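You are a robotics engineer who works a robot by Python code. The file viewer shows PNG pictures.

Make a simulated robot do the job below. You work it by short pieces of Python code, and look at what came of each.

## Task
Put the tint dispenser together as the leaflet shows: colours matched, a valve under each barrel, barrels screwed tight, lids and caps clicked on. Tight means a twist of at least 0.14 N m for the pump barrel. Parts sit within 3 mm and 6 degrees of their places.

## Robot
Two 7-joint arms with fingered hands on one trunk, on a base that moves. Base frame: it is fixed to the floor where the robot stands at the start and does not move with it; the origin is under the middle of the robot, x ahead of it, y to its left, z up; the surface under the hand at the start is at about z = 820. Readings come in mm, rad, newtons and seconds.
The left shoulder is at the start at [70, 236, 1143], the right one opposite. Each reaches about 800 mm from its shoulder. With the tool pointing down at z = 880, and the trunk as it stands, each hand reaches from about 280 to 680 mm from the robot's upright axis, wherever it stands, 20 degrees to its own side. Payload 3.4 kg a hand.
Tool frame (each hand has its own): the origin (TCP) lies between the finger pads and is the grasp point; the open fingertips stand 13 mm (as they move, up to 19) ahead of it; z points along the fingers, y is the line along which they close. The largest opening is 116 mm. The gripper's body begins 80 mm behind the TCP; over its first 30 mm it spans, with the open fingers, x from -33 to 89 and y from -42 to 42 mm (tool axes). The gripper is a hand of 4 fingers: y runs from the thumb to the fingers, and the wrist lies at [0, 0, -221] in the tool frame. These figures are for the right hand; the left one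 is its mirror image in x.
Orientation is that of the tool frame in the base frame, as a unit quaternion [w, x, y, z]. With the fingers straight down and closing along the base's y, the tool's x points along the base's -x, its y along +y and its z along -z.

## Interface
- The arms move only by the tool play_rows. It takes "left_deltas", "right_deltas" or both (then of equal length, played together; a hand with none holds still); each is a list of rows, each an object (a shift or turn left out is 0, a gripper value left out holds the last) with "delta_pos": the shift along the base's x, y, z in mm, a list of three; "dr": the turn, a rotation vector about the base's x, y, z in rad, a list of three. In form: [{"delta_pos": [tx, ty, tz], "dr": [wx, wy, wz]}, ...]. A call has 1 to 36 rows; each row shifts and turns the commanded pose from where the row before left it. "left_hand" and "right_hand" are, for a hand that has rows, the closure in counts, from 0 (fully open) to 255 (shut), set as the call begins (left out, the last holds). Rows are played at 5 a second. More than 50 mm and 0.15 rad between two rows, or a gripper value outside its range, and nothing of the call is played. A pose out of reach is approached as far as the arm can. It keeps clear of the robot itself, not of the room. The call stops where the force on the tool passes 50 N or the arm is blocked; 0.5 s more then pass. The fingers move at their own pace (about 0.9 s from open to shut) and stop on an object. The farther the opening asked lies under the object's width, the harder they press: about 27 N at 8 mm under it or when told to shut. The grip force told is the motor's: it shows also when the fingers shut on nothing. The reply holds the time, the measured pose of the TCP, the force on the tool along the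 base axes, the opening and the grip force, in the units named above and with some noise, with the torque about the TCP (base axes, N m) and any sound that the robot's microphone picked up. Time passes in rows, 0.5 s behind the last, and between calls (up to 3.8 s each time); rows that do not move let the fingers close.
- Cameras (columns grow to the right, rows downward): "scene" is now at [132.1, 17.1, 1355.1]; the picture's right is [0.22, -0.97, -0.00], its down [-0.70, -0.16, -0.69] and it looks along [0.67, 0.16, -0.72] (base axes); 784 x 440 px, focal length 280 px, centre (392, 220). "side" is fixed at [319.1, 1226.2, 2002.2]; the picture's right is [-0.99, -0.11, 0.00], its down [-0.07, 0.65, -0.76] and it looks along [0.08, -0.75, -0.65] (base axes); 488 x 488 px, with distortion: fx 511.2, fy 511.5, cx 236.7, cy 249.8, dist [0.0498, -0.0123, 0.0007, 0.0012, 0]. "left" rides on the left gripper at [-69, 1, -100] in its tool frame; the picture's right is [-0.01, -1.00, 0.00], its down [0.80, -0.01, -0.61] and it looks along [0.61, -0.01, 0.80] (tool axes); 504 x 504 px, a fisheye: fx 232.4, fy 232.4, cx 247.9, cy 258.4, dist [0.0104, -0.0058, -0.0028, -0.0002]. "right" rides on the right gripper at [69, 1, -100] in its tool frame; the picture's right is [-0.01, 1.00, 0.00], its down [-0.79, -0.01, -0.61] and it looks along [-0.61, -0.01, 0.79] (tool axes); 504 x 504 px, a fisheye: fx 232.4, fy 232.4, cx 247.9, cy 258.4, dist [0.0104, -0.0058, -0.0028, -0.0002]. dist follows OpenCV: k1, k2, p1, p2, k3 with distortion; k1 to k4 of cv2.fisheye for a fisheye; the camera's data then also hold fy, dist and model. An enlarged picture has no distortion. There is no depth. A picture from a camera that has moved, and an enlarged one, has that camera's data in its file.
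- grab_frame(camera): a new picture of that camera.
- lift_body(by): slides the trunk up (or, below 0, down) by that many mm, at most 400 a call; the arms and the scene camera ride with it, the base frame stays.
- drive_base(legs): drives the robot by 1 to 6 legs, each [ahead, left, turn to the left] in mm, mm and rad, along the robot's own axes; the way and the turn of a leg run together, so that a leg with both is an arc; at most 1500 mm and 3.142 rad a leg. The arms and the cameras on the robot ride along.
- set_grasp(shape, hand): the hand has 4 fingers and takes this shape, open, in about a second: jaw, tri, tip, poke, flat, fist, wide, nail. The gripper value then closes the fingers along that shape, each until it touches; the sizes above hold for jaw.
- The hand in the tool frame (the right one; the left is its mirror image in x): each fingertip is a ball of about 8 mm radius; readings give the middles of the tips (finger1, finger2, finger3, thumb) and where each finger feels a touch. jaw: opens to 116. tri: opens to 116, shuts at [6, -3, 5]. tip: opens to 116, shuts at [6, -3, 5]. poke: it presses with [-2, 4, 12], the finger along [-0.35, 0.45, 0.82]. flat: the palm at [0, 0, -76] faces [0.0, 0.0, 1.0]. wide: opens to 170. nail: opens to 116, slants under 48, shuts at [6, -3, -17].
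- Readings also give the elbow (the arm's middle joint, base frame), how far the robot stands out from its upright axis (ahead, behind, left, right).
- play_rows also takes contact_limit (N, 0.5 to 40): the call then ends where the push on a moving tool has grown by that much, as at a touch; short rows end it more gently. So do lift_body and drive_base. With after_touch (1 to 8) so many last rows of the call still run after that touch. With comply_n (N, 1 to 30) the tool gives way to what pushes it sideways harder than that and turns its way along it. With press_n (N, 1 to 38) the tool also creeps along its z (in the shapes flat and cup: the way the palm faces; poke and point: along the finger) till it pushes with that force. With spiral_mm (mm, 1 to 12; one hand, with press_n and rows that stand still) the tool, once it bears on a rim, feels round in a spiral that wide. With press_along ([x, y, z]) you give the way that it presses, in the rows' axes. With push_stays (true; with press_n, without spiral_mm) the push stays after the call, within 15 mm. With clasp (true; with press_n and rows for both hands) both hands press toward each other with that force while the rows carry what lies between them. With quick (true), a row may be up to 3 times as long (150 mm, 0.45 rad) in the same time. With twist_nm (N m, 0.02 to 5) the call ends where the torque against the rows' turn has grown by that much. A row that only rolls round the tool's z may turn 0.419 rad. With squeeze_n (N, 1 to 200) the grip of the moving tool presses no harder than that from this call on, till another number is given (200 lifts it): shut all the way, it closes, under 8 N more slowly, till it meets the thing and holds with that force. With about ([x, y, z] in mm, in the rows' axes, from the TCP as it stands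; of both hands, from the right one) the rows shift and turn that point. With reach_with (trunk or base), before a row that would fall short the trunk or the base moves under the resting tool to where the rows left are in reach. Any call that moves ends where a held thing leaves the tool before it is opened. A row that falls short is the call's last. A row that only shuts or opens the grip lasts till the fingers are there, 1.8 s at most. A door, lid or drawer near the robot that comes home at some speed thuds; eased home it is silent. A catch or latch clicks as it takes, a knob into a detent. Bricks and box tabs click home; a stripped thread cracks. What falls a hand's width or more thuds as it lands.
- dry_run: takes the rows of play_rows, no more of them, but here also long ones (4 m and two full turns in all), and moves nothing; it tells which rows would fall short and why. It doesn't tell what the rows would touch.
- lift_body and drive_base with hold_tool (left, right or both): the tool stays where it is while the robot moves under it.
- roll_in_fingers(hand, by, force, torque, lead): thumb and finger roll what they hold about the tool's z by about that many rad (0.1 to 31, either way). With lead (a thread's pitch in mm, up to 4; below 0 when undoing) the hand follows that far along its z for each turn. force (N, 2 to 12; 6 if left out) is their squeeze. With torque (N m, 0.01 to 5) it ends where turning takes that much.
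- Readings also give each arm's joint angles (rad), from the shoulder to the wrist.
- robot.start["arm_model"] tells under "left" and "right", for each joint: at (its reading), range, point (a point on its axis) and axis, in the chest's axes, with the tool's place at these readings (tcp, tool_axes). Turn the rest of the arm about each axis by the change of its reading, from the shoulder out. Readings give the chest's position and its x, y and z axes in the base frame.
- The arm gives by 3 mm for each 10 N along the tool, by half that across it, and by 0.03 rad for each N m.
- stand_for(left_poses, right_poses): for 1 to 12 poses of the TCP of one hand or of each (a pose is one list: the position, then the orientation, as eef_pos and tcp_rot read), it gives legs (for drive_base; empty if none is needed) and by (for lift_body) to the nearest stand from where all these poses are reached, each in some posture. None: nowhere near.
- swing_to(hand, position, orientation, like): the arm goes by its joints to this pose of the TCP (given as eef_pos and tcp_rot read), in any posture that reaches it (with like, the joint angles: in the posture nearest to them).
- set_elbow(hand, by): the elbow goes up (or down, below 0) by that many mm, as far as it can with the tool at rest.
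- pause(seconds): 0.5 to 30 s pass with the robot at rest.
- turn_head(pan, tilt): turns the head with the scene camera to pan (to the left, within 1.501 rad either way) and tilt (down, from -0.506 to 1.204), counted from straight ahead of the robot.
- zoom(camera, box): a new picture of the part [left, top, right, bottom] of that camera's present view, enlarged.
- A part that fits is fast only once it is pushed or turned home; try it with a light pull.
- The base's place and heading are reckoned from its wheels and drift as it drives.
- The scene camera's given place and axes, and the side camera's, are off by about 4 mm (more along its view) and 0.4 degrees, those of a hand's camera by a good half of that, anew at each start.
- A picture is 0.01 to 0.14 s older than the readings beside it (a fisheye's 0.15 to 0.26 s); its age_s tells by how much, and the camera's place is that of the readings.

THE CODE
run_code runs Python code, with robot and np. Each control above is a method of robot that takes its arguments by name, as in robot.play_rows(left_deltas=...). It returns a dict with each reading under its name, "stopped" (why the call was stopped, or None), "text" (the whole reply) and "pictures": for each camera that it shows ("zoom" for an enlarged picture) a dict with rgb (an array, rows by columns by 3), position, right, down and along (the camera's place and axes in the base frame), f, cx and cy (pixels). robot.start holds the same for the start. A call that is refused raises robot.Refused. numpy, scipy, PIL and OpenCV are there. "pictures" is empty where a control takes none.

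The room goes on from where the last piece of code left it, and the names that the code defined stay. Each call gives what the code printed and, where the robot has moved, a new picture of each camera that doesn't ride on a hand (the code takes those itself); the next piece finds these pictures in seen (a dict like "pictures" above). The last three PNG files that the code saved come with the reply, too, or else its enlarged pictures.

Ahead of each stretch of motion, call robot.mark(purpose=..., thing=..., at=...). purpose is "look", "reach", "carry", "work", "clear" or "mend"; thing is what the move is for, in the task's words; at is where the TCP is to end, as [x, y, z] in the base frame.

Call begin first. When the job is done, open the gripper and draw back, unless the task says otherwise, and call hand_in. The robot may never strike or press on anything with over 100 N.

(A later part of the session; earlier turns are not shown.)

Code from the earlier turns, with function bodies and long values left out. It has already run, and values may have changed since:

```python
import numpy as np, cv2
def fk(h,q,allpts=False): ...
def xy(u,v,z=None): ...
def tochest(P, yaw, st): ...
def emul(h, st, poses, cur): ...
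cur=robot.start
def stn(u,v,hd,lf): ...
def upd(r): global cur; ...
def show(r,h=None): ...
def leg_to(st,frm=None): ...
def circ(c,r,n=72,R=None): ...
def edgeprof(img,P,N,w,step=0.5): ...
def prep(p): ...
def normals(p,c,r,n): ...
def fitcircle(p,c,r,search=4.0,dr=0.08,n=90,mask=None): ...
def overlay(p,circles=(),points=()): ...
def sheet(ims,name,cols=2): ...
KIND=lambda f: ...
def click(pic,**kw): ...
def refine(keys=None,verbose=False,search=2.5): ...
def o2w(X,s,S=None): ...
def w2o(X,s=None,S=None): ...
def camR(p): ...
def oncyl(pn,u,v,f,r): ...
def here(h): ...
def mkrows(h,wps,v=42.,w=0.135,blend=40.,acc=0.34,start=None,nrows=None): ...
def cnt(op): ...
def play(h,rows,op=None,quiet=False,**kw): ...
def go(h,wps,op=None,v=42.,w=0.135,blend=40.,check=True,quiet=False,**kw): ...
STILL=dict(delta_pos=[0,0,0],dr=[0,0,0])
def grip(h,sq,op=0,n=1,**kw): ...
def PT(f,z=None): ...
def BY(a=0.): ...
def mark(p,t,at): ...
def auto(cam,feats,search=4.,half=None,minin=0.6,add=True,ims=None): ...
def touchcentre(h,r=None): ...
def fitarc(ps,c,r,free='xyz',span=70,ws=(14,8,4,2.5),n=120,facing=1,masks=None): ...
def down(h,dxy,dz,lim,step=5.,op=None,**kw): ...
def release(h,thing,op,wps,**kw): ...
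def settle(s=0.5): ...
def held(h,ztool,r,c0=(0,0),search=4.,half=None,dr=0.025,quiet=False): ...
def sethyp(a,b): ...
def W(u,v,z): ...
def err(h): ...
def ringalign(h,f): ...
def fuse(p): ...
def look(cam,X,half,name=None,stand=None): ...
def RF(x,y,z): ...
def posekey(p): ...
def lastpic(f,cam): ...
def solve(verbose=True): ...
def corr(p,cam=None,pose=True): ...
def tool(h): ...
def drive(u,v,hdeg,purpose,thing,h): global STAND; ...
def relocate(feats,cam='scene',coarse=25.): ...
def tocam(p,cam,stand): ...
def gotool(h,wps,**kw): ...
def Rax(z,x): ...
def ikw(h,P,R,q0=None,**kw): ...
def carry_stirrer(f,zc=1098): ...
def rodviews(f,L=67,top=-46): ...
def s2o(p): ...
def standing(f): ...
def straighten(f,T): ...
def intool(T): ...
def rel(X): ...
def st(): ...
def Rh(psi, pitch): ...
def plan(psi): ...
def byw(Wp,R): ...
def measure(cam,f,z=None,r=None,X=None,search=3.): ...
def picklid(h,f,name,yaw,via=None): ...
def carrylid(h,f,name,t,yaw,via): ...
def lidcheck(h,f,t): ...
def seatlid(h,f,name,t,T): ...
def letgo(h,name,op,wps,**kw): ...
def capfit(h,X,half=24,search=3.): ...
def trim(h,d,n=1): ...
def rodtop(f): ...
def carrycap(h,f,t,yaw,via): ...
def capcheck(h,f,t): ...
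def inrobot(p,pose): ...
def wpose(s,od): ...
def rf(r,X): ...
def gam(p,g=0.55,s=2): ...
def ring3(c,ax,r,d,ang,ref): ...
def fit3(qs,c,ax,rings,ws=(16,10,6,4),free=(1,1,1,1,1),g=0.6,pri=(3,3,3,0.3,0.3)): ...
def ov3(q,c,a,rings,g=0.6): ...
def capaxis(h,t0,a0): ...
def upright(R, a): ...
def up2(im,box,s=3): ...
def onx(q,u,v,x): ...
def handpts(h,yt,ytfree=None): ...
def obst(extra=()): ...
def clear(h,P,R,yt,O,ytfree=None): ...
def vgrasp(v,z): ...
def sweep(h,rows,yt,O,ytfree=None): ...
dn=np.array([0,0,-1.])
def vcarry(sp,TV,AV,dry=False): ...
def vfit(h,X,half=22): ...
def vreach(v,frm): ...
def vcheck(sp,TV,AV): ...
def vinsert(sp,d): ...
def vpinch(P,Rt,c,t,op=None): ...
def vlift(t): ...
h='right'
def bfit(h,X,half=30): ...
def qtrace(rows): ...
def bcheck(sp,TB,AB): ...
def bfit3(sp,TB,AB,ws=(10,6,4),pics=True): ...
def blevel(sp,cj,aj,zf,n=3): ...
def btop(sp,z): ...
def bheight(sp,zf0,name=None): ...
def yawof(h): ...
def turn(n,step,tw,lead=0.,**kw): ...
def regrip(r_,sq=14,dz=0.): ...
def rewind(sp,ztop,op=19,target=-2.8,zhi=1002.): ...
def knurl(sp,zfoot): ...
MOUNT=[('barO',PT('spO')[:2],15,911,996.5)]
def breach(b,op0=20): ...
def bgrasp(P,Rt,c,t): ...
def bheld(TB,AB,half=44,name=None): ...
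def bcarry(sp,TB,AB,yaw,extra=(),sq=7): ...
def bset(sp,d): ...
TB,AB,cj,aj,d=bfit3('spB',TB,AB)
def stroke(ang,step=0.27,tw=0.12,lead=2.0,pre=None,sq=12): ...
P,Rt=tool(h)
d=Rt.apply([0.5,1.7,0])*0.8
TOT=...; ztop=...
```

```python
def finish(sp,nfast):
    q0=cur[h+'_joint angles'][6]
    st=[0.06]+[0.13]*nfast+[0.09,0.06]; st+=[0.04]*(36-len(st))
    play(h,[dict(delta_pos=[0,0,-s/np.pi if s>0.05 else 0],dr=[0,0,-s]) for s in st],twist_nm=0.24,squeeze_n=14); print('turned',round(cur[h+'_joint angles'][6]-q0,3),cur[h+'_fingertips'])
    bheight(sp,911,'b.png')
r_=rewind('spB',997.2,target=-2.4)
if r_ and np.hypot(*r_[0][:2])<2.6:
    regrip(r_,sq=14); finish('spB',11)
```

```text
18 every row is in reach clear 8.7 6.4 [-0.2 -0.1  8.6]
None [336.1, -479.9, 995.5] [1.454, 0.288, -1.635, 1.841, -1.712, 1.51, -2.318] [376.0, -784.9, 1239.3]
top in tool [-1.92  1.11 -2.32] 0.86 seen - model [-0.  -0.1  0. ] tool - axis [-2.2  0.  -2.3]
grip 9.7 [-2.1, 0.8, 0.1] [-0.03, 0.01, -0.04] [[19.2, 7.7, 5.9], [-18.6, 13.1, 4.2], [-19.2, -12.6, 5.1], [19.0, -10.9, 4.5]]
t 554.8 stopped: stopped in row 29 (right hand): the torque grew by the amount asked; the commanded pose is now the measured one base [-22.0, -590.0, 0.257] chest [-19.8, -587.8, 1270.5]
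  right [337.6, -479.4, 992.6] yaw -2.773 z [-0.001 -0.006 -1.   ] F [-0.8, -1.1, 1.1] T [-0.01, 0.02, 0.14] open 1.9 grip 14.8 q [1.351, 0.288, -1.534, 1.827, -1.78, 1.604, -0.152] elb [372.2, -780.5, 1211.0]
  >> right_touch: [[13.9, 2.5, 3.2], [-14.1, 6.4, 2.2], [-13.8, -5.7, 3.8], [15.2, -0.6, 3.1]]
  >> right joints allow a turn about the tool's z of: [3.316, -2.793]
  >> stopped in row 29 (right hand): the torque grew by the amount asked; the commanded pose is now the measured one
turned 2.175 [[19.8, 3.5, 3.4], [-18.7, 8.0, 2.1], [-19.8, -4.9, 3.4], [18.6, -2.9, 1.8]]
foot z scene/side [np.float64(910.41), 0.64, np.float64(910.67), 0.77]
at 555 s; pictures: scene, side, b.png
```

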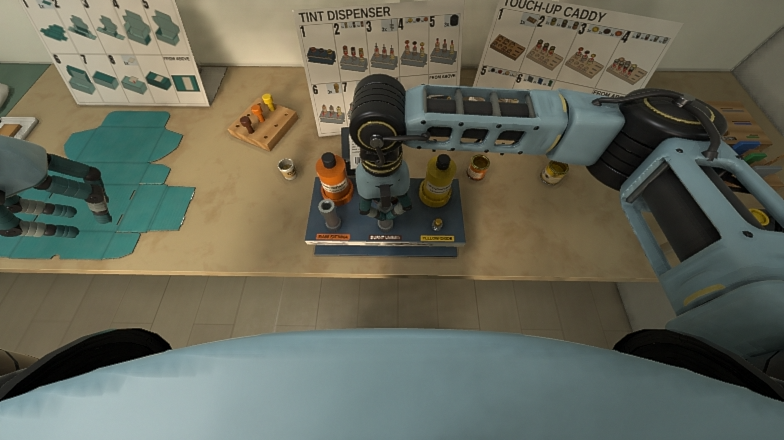

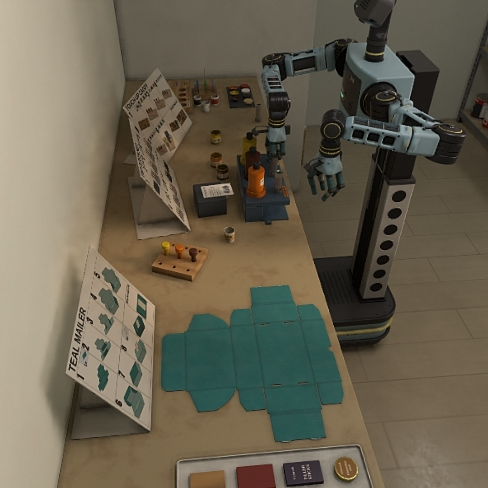

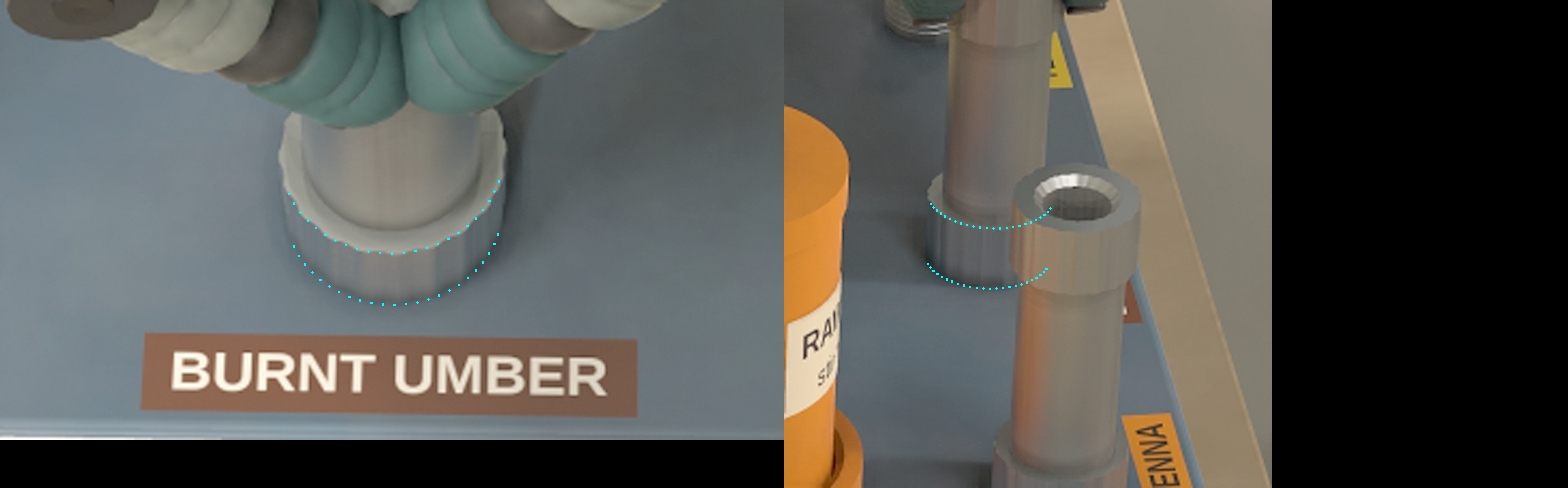

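```python
MOUNT.append(('barB',PT('spB')[:2],15,911,996.5)); REST=['bar3']
_yawof=yawof
def yawof(h): return (_yawof(h)-1.0)%(2*np.pi)+1.0
r_=breach('bar3',op0=26)
```

```text
q7 -0.152 yaw 3.5097167057757233 dy -0.009716705775723256
21 every row is in reach (25.1, 'canB') [(25.1, 'canB'), (25.1, 'canB'), (30.8, 'canB')] [ 1.18  1.61 -1.62  1.33 -1.44  1.15 -1.98]
t 561.9 stopped: None base [-22.0, -590.0, 0.257] chest [-19.7, -589.3, 1267.5]
  right [467.9, -1105.1, 918.3] yaw -2.784 z [-0.002  0.002 -1.   ] F [-0.3, 0.6, -0.6] T [0.01, -0.04, -0.03] open 28.1 grip 0.1 q [1.072, 1.607, -1.511, 1.328, -1.44, 1.152, -1.981] elb [189.9, -1061.2, 1260.5]
  >> left_mean force: [-0.21, -0.23, -0.43]
  >> right_mean force: [-0.07, -0.15, -0.22]
[  467.08877067 -1104.87478366   917.64894859] [-0.7  0.   0. ] 14.87 0.53 in tool [-1.58 -1.36 11.61]
at 562 s; pictures: scene, side, a.png
```

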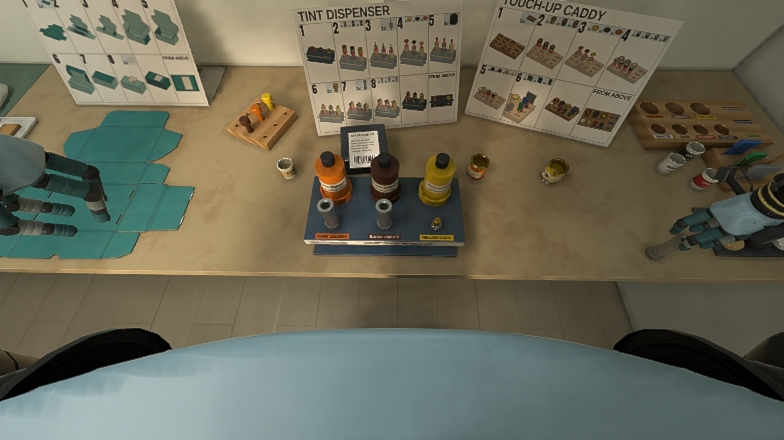

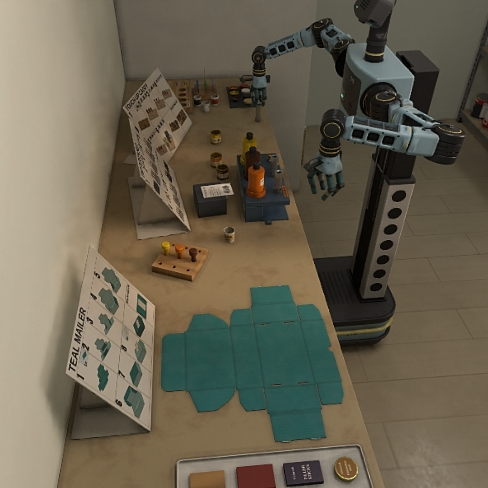

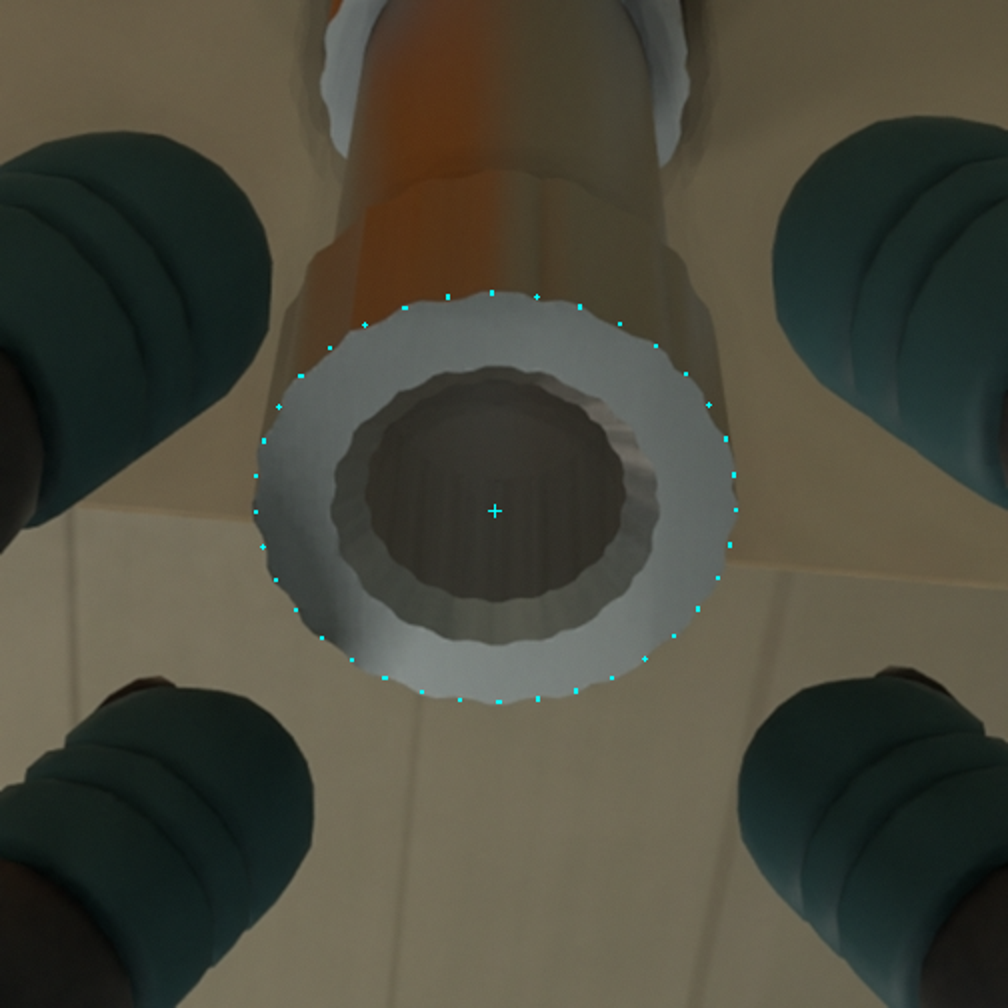

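```python
P,Rt,c,t=r_
d=Rt.apply([t[0],t[1],0]); down(h,d[:2],901.5-P[2],4,step=6,quiet=True); print(cur['stopped'],cur[h+'_eef_pos'])
P,Rt=tool(h); c,rr,inl,q=bfit(h,c); t=Rt.inv().apply(c-P); print('in tool',t.round(2),round(rr,2))
if np.hypot(*t[:2])<1.8:
    play(h,[STILL]*2,1.8,squeeze_n=10); print(cur['right_fingertips'])
    TB,AB,cj,aj,q=bheld(t,np.array([0,0,1.]),name='a.png'); T=cur.get('right_touch')
    if T and sum(x is not None for x in T)>=2 and np.hypot(*AB[:2])<0.05:
        mark('carry','barrel',here(h)[0]+[0,0,20])
        play(h,[dict(delta_pos=[0,0,z]) for z in(4,8,8)]); print(cur['right_fingertips'])
        TB,AB,cj,aj,q=bheld(TB,AB,name='a.png')
```

```text
None [464.1, -1102.6, 902.1]
in tool [ 2.08  1.41 -4.5 ] 14.67
at 563 s; pictures: scene, side, 1718_zoom.png
```

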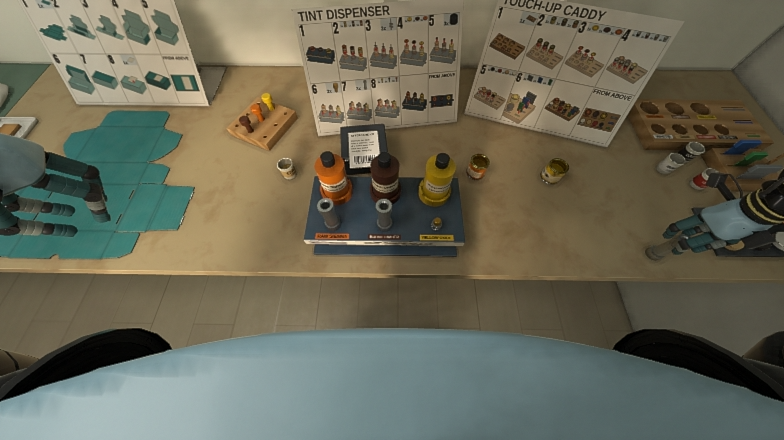

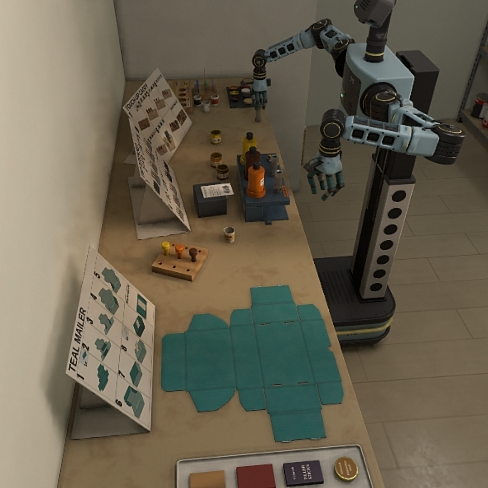

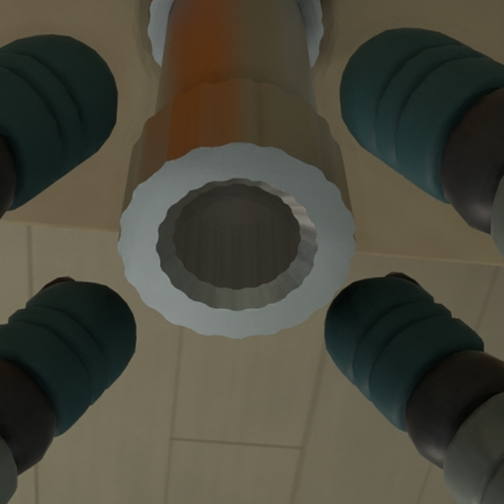

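```python
d=Rt.apply([1.3,1.2,0]); trim(h,[d[0],d[1],-0.5])
P,Rt=tool(h); c,rr,inl,q=bfit(h,c); t=Rt.inv().apply(c-P); print('in tool',t.round(2),round(rr,2))
if np.hypot(*t[:2])<2.0:
    play(h,[STILL]*2,1.8,squeeze_n=10); print(cur['right_fingertips'])
    TB,AB,cj,aj,q=bheld(t,np.array([0,0,1.]),name='a.png'); T=cur.get('right_touch')
    if T and sum(x is not None for x in T)>=2 and np.hypot(*AB[:2])<0.05:
        mark('carry','barrel',here(h)[0]+[0,0,20])
        play(h,[dict(delta_pos=[0,0,z]) for z in(4,8,8)]); print(cur['right_fingertips'])
        TB,AB,cj,aj,q=bheld(TB,AB,name='a.png')
```

```text
in tool [-0.57  0.15 -4.61] 14.82
t 566.3 stopped: None base [-22.1, -590.0, 0.257] chest [-19.6, -589.4, 1267.5]
  right [467.7, -1105.3, 901.0] yaw -2.784 z [-0.002  0.002 -1.   ] F [0.4, 0.2, -0.5] T [0.01, 0.02, 0.0] open 9.2 grip 6.9 q [1.045, 1.585, -1.529, 1.307, -1.428, 1.108, -1.988] elb [196.0, -1057.5, 1258.9]
  >> left_mean force: [0.1, -0.19, -0.04]
  >> right_mean force: [0.09, -0.15, 0.04]
  >> right_touch: [[13.0, 4.6, 2.2], [-12.6, 6.9, 3.5], [-13.9, -7.8, 3.5], [11.5, -8.1, 3.0]]
  >> right joints allow a turn about the tool's z of: [4.887, -0.873]
[[19.1, 8.2, 3.5], [-18.8, 9.3, 3.8], [-18.8, -12.0, 4.2], [18.8, -10.8, 2.9]]
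barrel [ 0.02 -1.29 -4.65] [0.01  0.006 1.   ] 0.54 score 0.197 axis in room [ 0.009 -0.    -1.   ] foot [ 0.9 -0.8 80.8]
t 567.5 stopped: None base [-22.1, -590.0, 0.257] chest [-19.6, -589.4, 1267.5]
  right [466.5, -1105.1, 922.4] yaw -2.784 z [ 0.  0. -1.] F [-0.4, -0.7, -0.4] T [0.03, 0.02, -0.01] open 8.1 grip 9.8 q [1.066, 1.621, -1.494, 1.344, -1.443, 1.161, -1.979] elb [189.4, -1061.8, 1261.0]
  >> right_touch: [[14.2, 2.6, 2.9], [-13.0, 5.1, 3.3], [-14.2, -8.1, 2.7], [14.2, -5.2, 3.3]]
  >> right joints allow a turn about the tool's z of: [4.887, -0.873]
[[19.6, 5.9, 2.5], [-19.0, 6.3, 2.7], [-19.1, -11.2, 4.3], [18.4, -8.6, 3.2]]
barrel [ 0.14 -1.72 -5.76] [0.015 0.028 0.999] 0.55 score 0.184 axis in room [ 0.023 -0.021 -1.   ] foot [ 1.5  0.7 79.7]
at 567 s; pictures: scene, side, a.png
```

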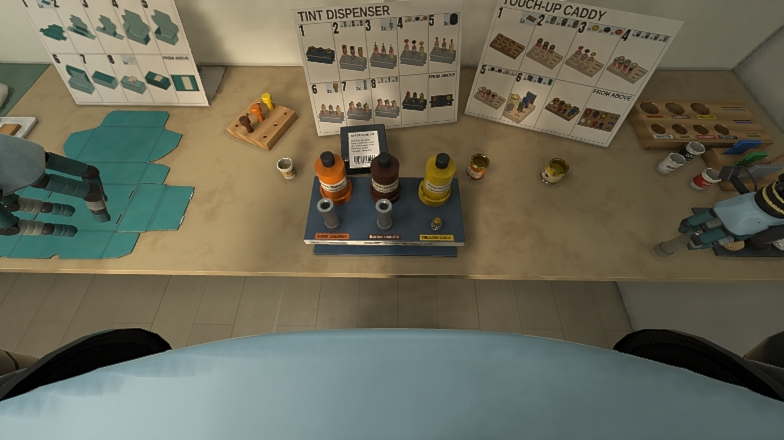

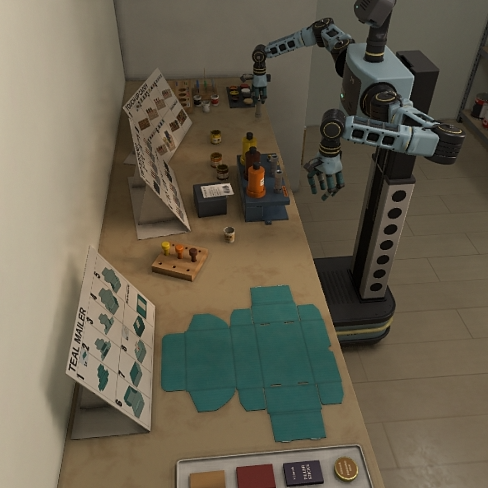

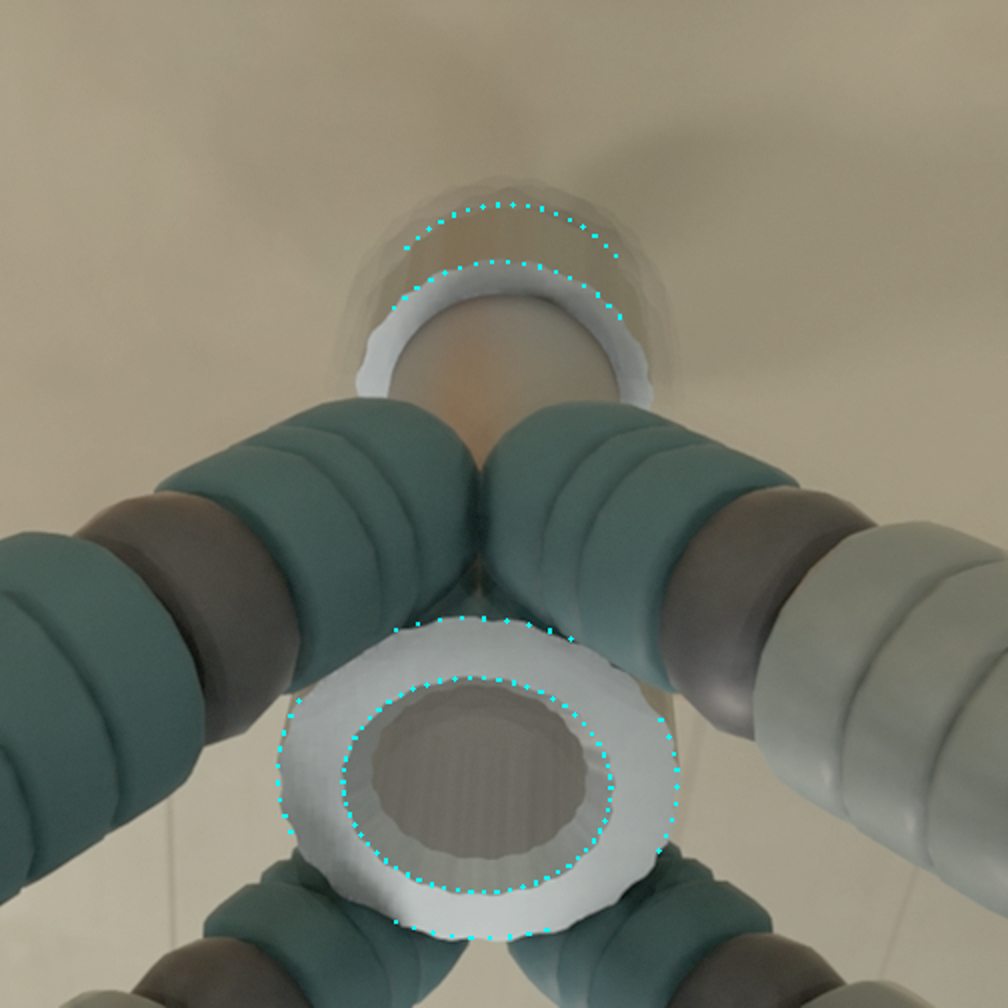

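```python
if bcarry('spY',TB,AB,6.09,sq=8):
    TB,AB,cj,aj,q=bheld(TB,AB); TB,AB,cj,aj,d=bfit3('spY',TB,AB)
```

```text
24 every row is in reach (23.3, 'canY') [450, 450, 450, 443, 422, 387, 352, 317, 282, 247, 213, 179, 146, 114, 86, 65, 58, 55, 41, 30, 28, 26, 16, 6] [ 1.32  0.66 -1.4   2.09 -1.74  1.71 -2.86]
t 574.0 stopped: None base [-22.1, -590.0, 0.257] chest [-20.0, -587.7, 1267.6]
  right [366.6, -585.2, 1024.3] yaw -0.203 z [ 0.011 -0.033 -0.999] F [0.5, -0.1, -1.3] T [0.03, 0.0, -0.02] open 9.0 grip 7.6 q [1.382, 0.665, -1.456, 2.098, -1.712, 1.674, -2.84] elb [362.5, -885.1, 1228.8]
  >> left_mean force: [-0.04, 0.11, 0.21]
  >> right_mean force: [0.1, -0.01, -0.99]
  >> right_touch: [[13.5, 2.8, 3.2], [-12.5, 4.0, 2.1], [-13.8, -6.8, 3.2], [14.1, -5.0, 2.7]]
barrel [ 0.37 -1.57 -5.92] [0.009 0.028 1.   ] 0.74 score 0.159 axis in room [ 0.01  -0.003 -1.   ] foot [ 1.1  0.8 79.5]
[-0.34 -1.58 -4.95] [0.019 0.021 1.   ] 1.33 axis [-0.001 -0.008 -1.   ] foot - spigot [ 3.1 -0.3 17.7] [[19.6, 5.9, 2.5], [-19.0, 6.9, 1.7], [-19.6, -9.6, 2.9], [19.7, -7.2, 2.2]]
at 574 s; pictures: scene, side, a.png, b.png
```

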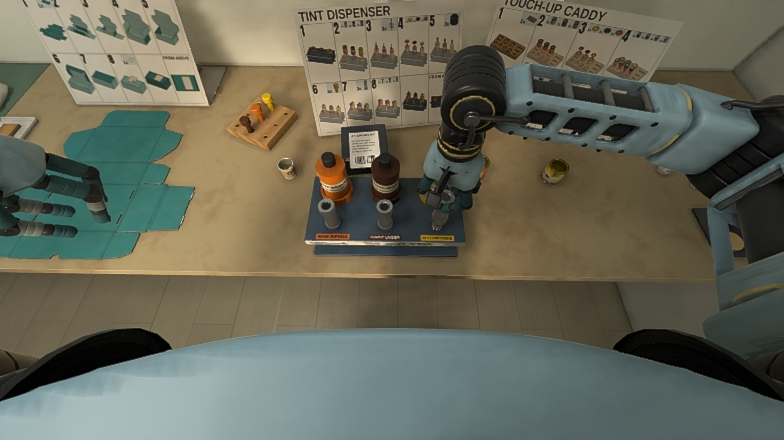

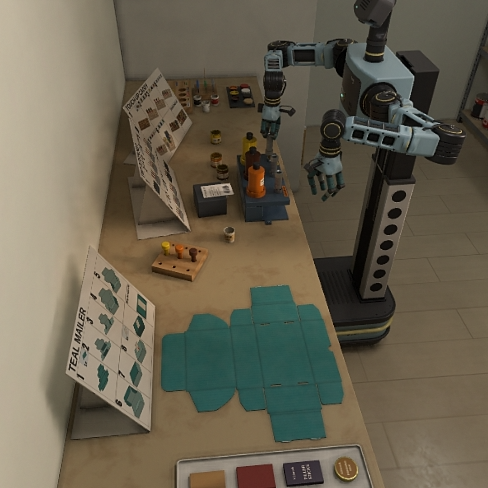

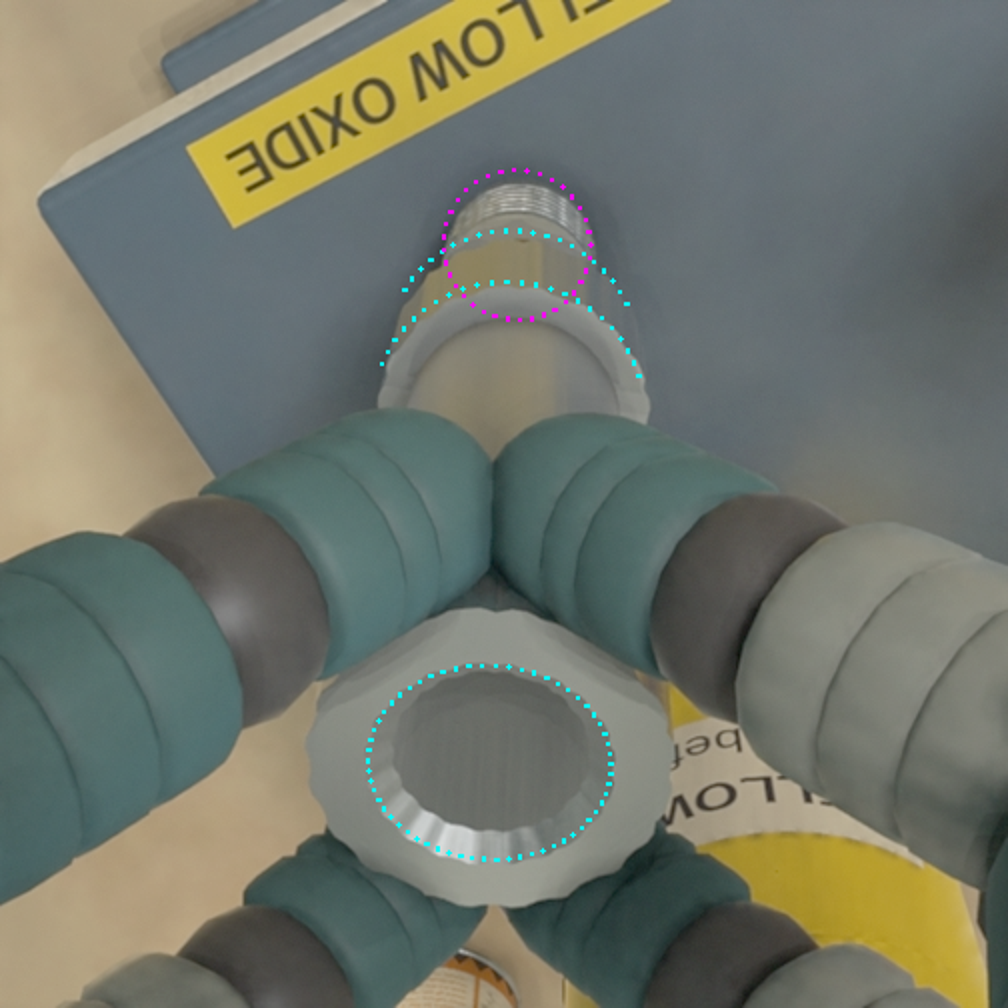

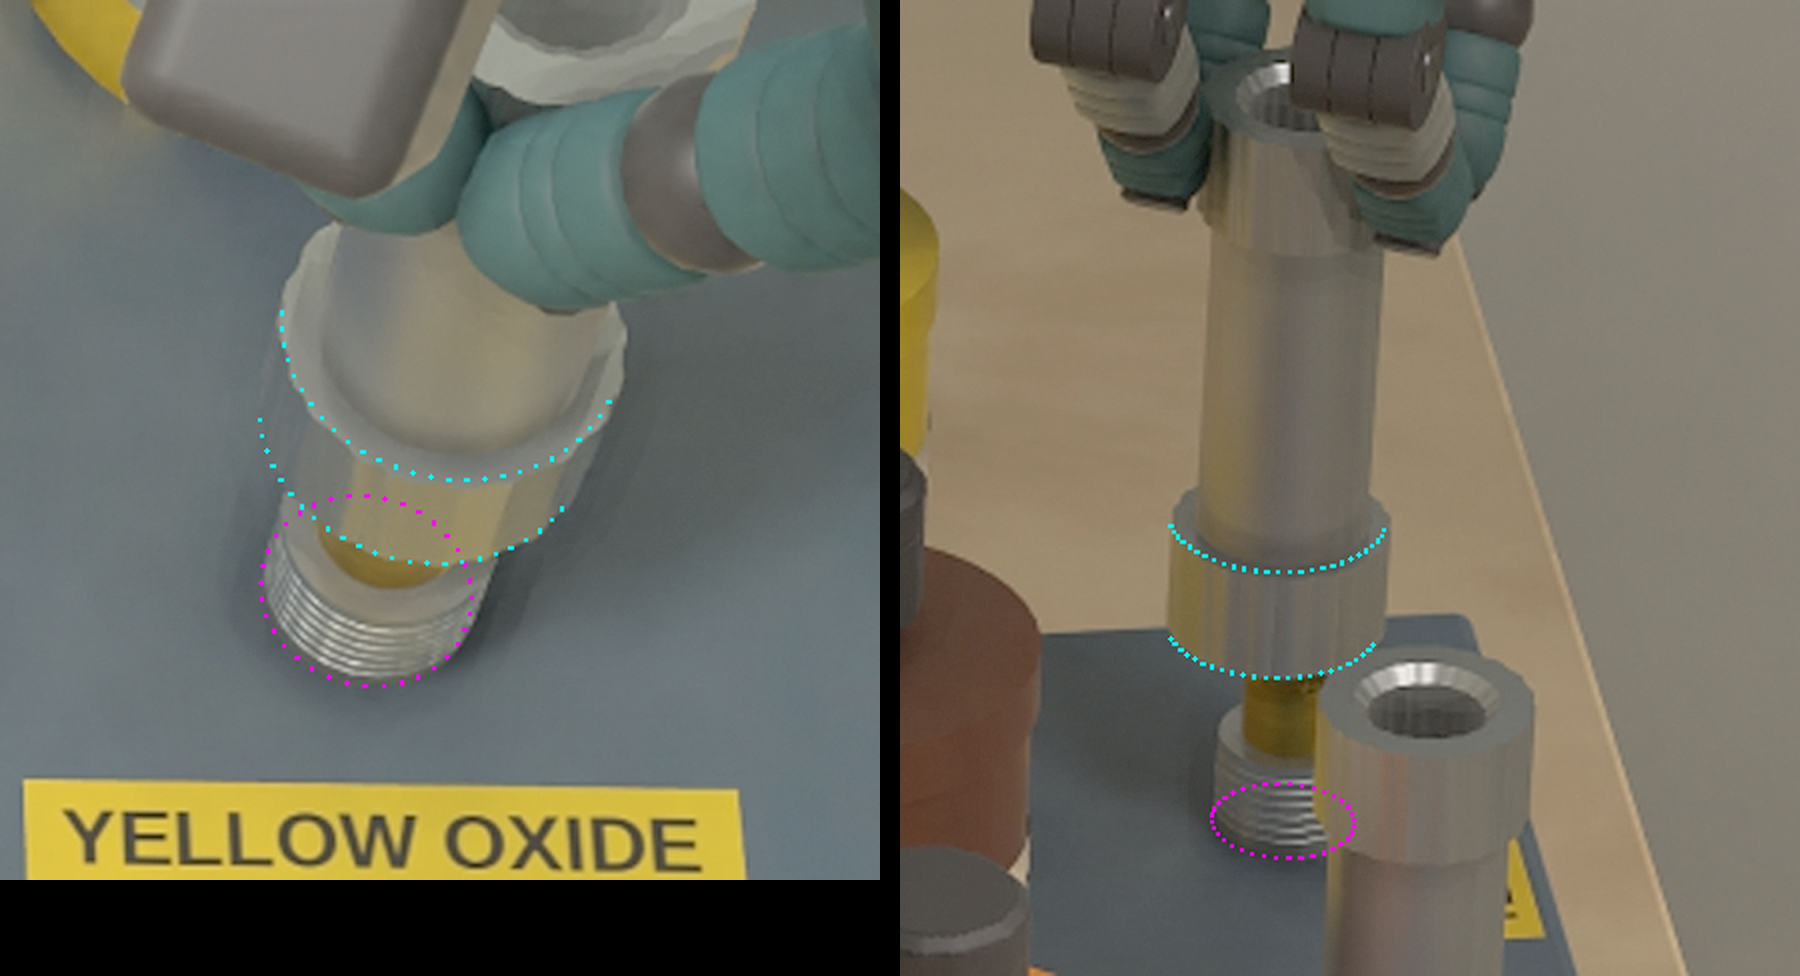

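```python
import inspect
bset('spY',[2.8,-0.3,17.7])
print(cur['stopped'],cur['right_eef_pos'],cur['right_wrist_force'],cur['right_wrist_torque'])
TB,AB,cj,aj,d=bfit3('spY',TB,AB)
```

```text
t 577.0 stopped: stopped in row 12 (right hand): the force on the tool changed by as much as was asked; the commanded pose now lies on the row's line, as far along as the tool got base [-22.0, -590.0, 0.257] chest [-19.8, -587.7, 1267.5]
  right [363.0, -583.6, 996.8] yaw -0.201 z [ 0.013 -0.031 -0.999] F [0.5, -1.0, -2.2] T [0.02, 0.07, -0.01] open 9.1 grip 7.3 q [1.337, 0.665, -1.501, 2.093, -1.777, 1.628, -2.84] elb [360.9, -884.6, 1214.2]
  >> right_touch: [[14.2, 3.2, 3.3], [-12.2, 3.5, 2.1], [-14.8, -6.8, 3.0], [15.2, -5.5, 2.3]]
  >> right joints allow a turn about the tool's z of: [5.934, -0.175]
  >> stopped in row 12 (right hand): the force on the tool changed by as much as was asked; the commanded pose now lies on the row's line, as far along as the tool got
travel 27.5
stopped in row 12 (right hand): the force on the tool changed by as much as was asked; the commanded pose now lies on the row's line, as far along as the tool got [363.0, -583.6, 996.8] [0.5, -1.0, -2.2] [0.02, 0.07, -0.01]
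[ 0.29 -1.72 -5.95] [0.012 0.021 1.   ] 0.9 axis [ 0.004 -0.009 -1.   ] foot - spigot [-0.2  0.2 -9. ] [[18.9, 5.3, 2.1], [-18.7, 5.9, 2.3], [-19.6, -9.6, 2.9], [19.7, -7.2, 2.2]]
at 577 s; pictures: scene, side, a.png, b.png
```

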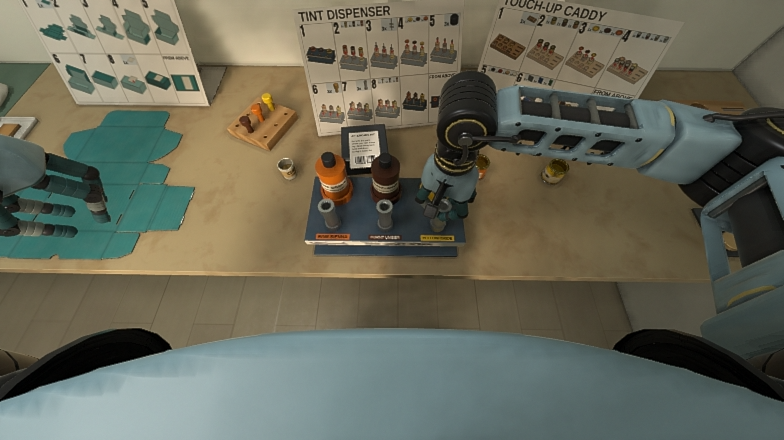

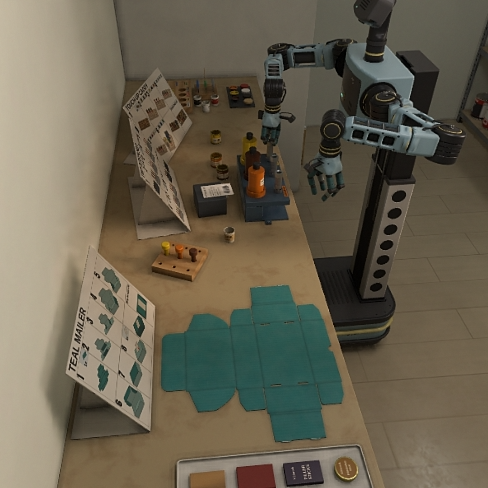

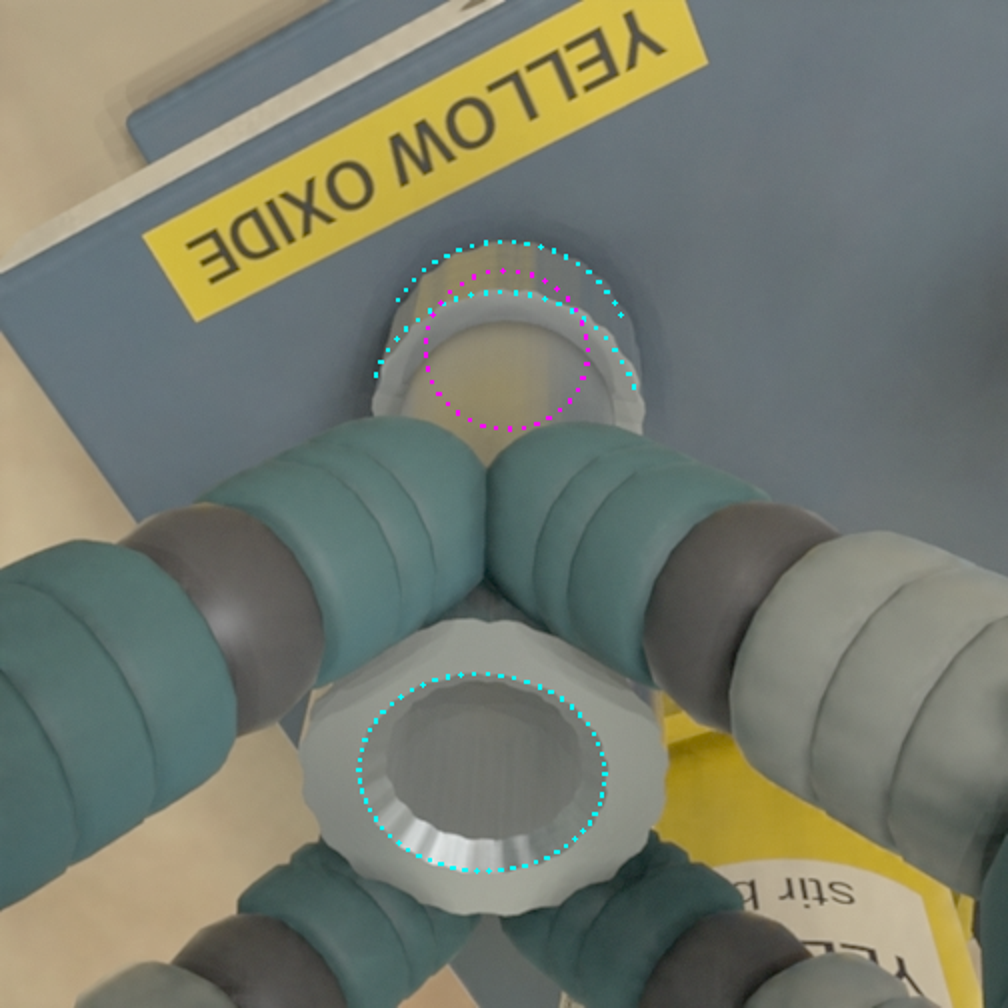

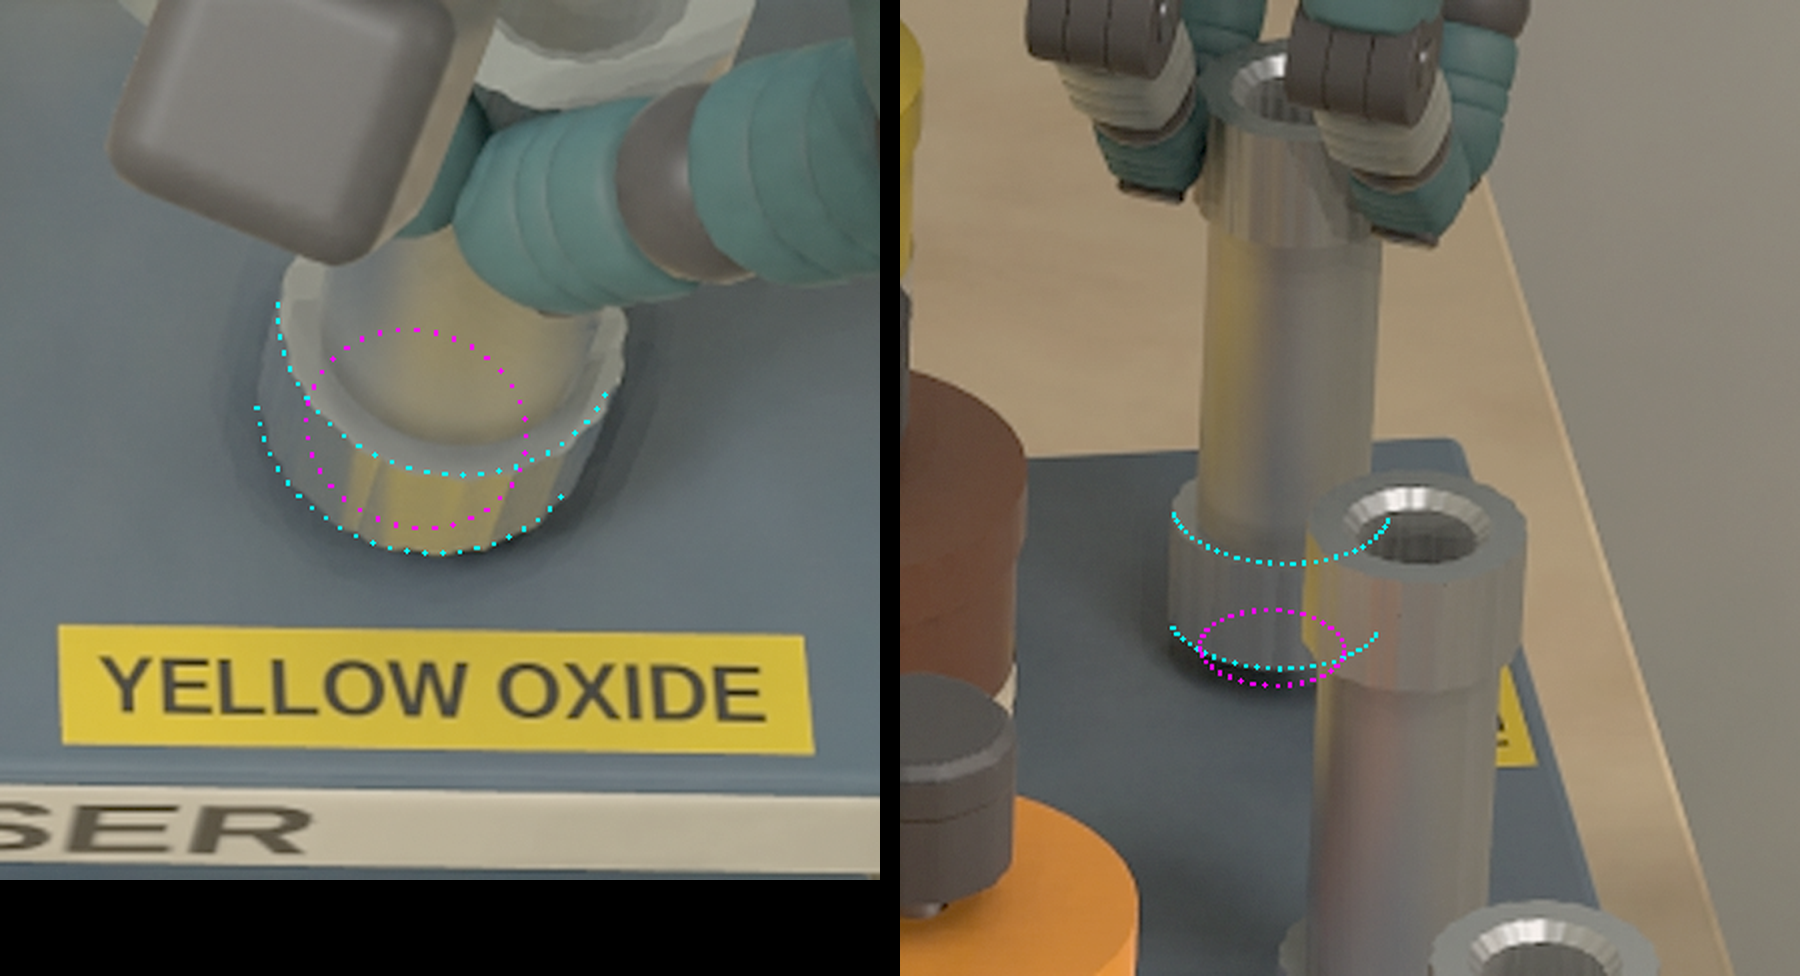

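```python
P,Rt=tool(h)
dp=0.8*Rt.apply([TB[0],TB[1],0]); dp[2]=0
pre=dict(delta_pos=dp.tolist(),dr=np.cross(Rt.apply([0,0,1]),dn).tolist()); print(pre)
mark('work','barrel',here(h)[0]+dp+[0,0,-1.8])
ok=stroke(5.6,pre=pre)
bheight('spY',915,'b.png')
```

```text
{'delta_pos': [-0.5033325989565594, -1.3040885725195035, 0.0], 'dr': [0.03158970062851732, 0.01153939672119619, 0.0]}
t 582.5 stopped: None base [-22.0, -590.0, 0.257] chest [-18.6, -587.0, 1267.5]
  right [362.9, -586.2, 994.8] yaw 0.481 z [-0.001 -0.002 -1.   ] F [3.0, 0.7, -1.1] T [0.04, -0.05, 0.03] open 8.3 grip 11.8 q [1.021, 0.635, -1.189, 2.107, -1.936, 1.815, 2.683] elb [341.4, -883.4, 1155.3]
  >> right_touch: [[15.6, 2.8, 1.6], [-13.5, 4.0, 1.9], [-13.8, -6.7, 3.2], [15.3, -4.1, 1.7]]
  >> right joints allow a turn about the tool's z of: [0.349, -5.76]
turned 5.523 dz -2.0 [[18.9, 5.3, 2.1], [-18.7, 5.9, 2.3], [-19.2, -9.3, 3.0], [19.7, -7.2, 2.2]]
foot z scene/side [np.float64(914.85), 0.99, np.float64(915.52), 0.28]
at 582 s; pictures: scene, side, b.png
```

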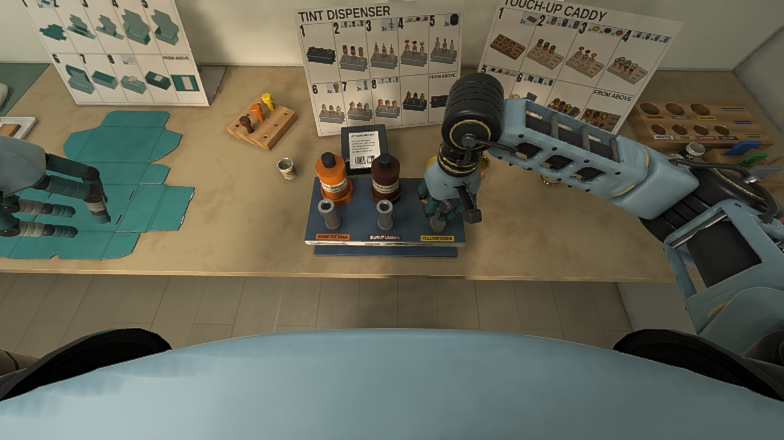

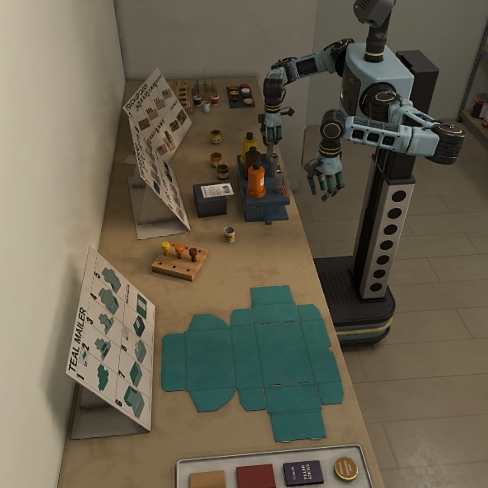

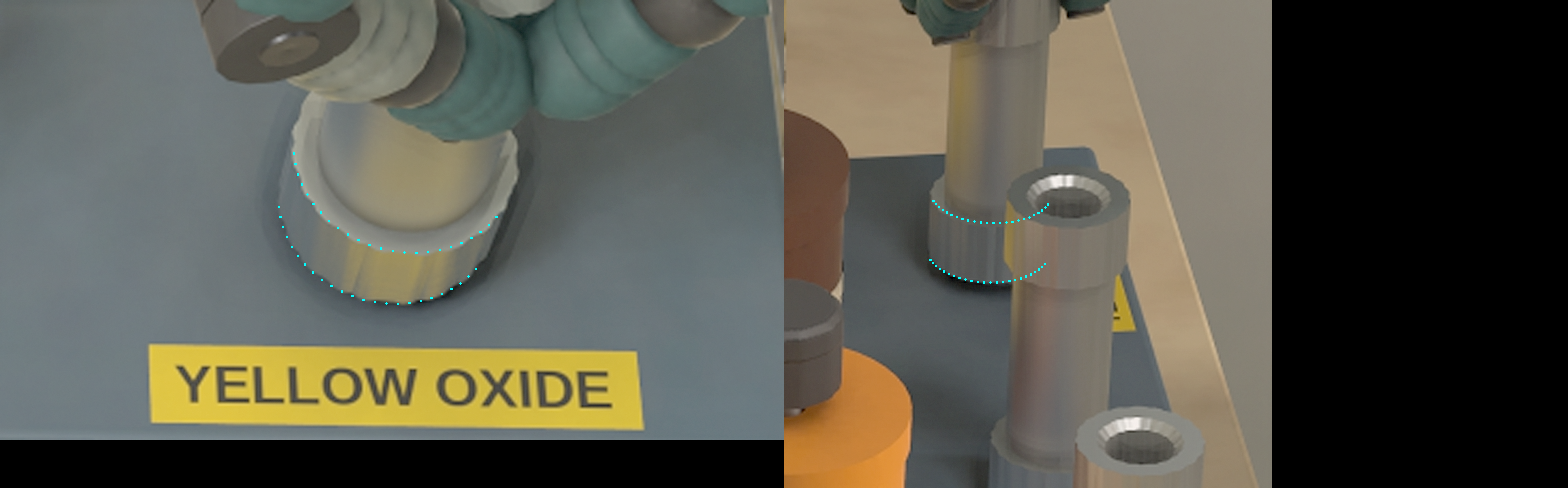

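```python
r_=rewind('spY',1000.7,target=-2.85)
if r_ is not None:
    r_[1].save('a.png')
    if np.hypot(*r_[0][:2])<4:
        regrip(r_,sq=12)
        ok=stroke(min(5.6,2.87-cur['right_joint angles'][6]))
        bheight('spY',913.3,'b.png')
```

```text
19 every row is in reach clear 9.1 16.2 [-0.1 -0.6  6.8]
None [362.3, -586.9, 996.7] [1.365, 0.698, -1.531, 2.11, -1.754, 1.573, -2.787] [357.5, -891.5, 1227.1]
top in tool [ 0.19  0.88 -3.75] 0.5 seen - model [-0.8  0.6  0. ] tool - axis [-0.9 -0.3 -3.7]
grip 8.7 [2.7, -1.1, -0.1] [0.01, 0.0, 0.02] [[18.7, 5.1, 2.9], [-18.6, 11.0, 3.9], [-18.7, -9.7, 4.1], [20.4, -1.1, 3.4]]
t 594.0 stopped: None base [-22.0, -590.0, 0.257] chest [-18.6, -587.3, 1268.8]
  right [363.0, -585.5, 995.4] yaw 0.417 z [-0.004  0.001 -1.   ] F [2.4, 2.5, 0.3] T [0.04, 0.05, 0.01] open 0.0 grip 12.0 q [1.051, 0.648, -1.222, 2.107, -1.918, 1.785, 2.756] elb [343.4, -885.9, 1162.0]
  >> right_touch: [[14.1, 3.8, 5.0], [-13.9, 2.6, 3.0], [-14.1, -5.8, 2.7], [15.6, -1.7, 0.3]]
  >> right joints allow a turn about the tool's z of: [0.349, -5.76]
turned 5.54 dz -0.6 [[18.9, 5.9, 4.4], [-18.8, 5.8, 2.9], [-18.7, -6.8, 3.6], [19.7, 0.5, 3.4]]
foot z scene/side [np.float64(913.06), 1.02, np.float64(913.74), 0.41]
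at 594 s; pictures: scene, side, a.png, b.png
```

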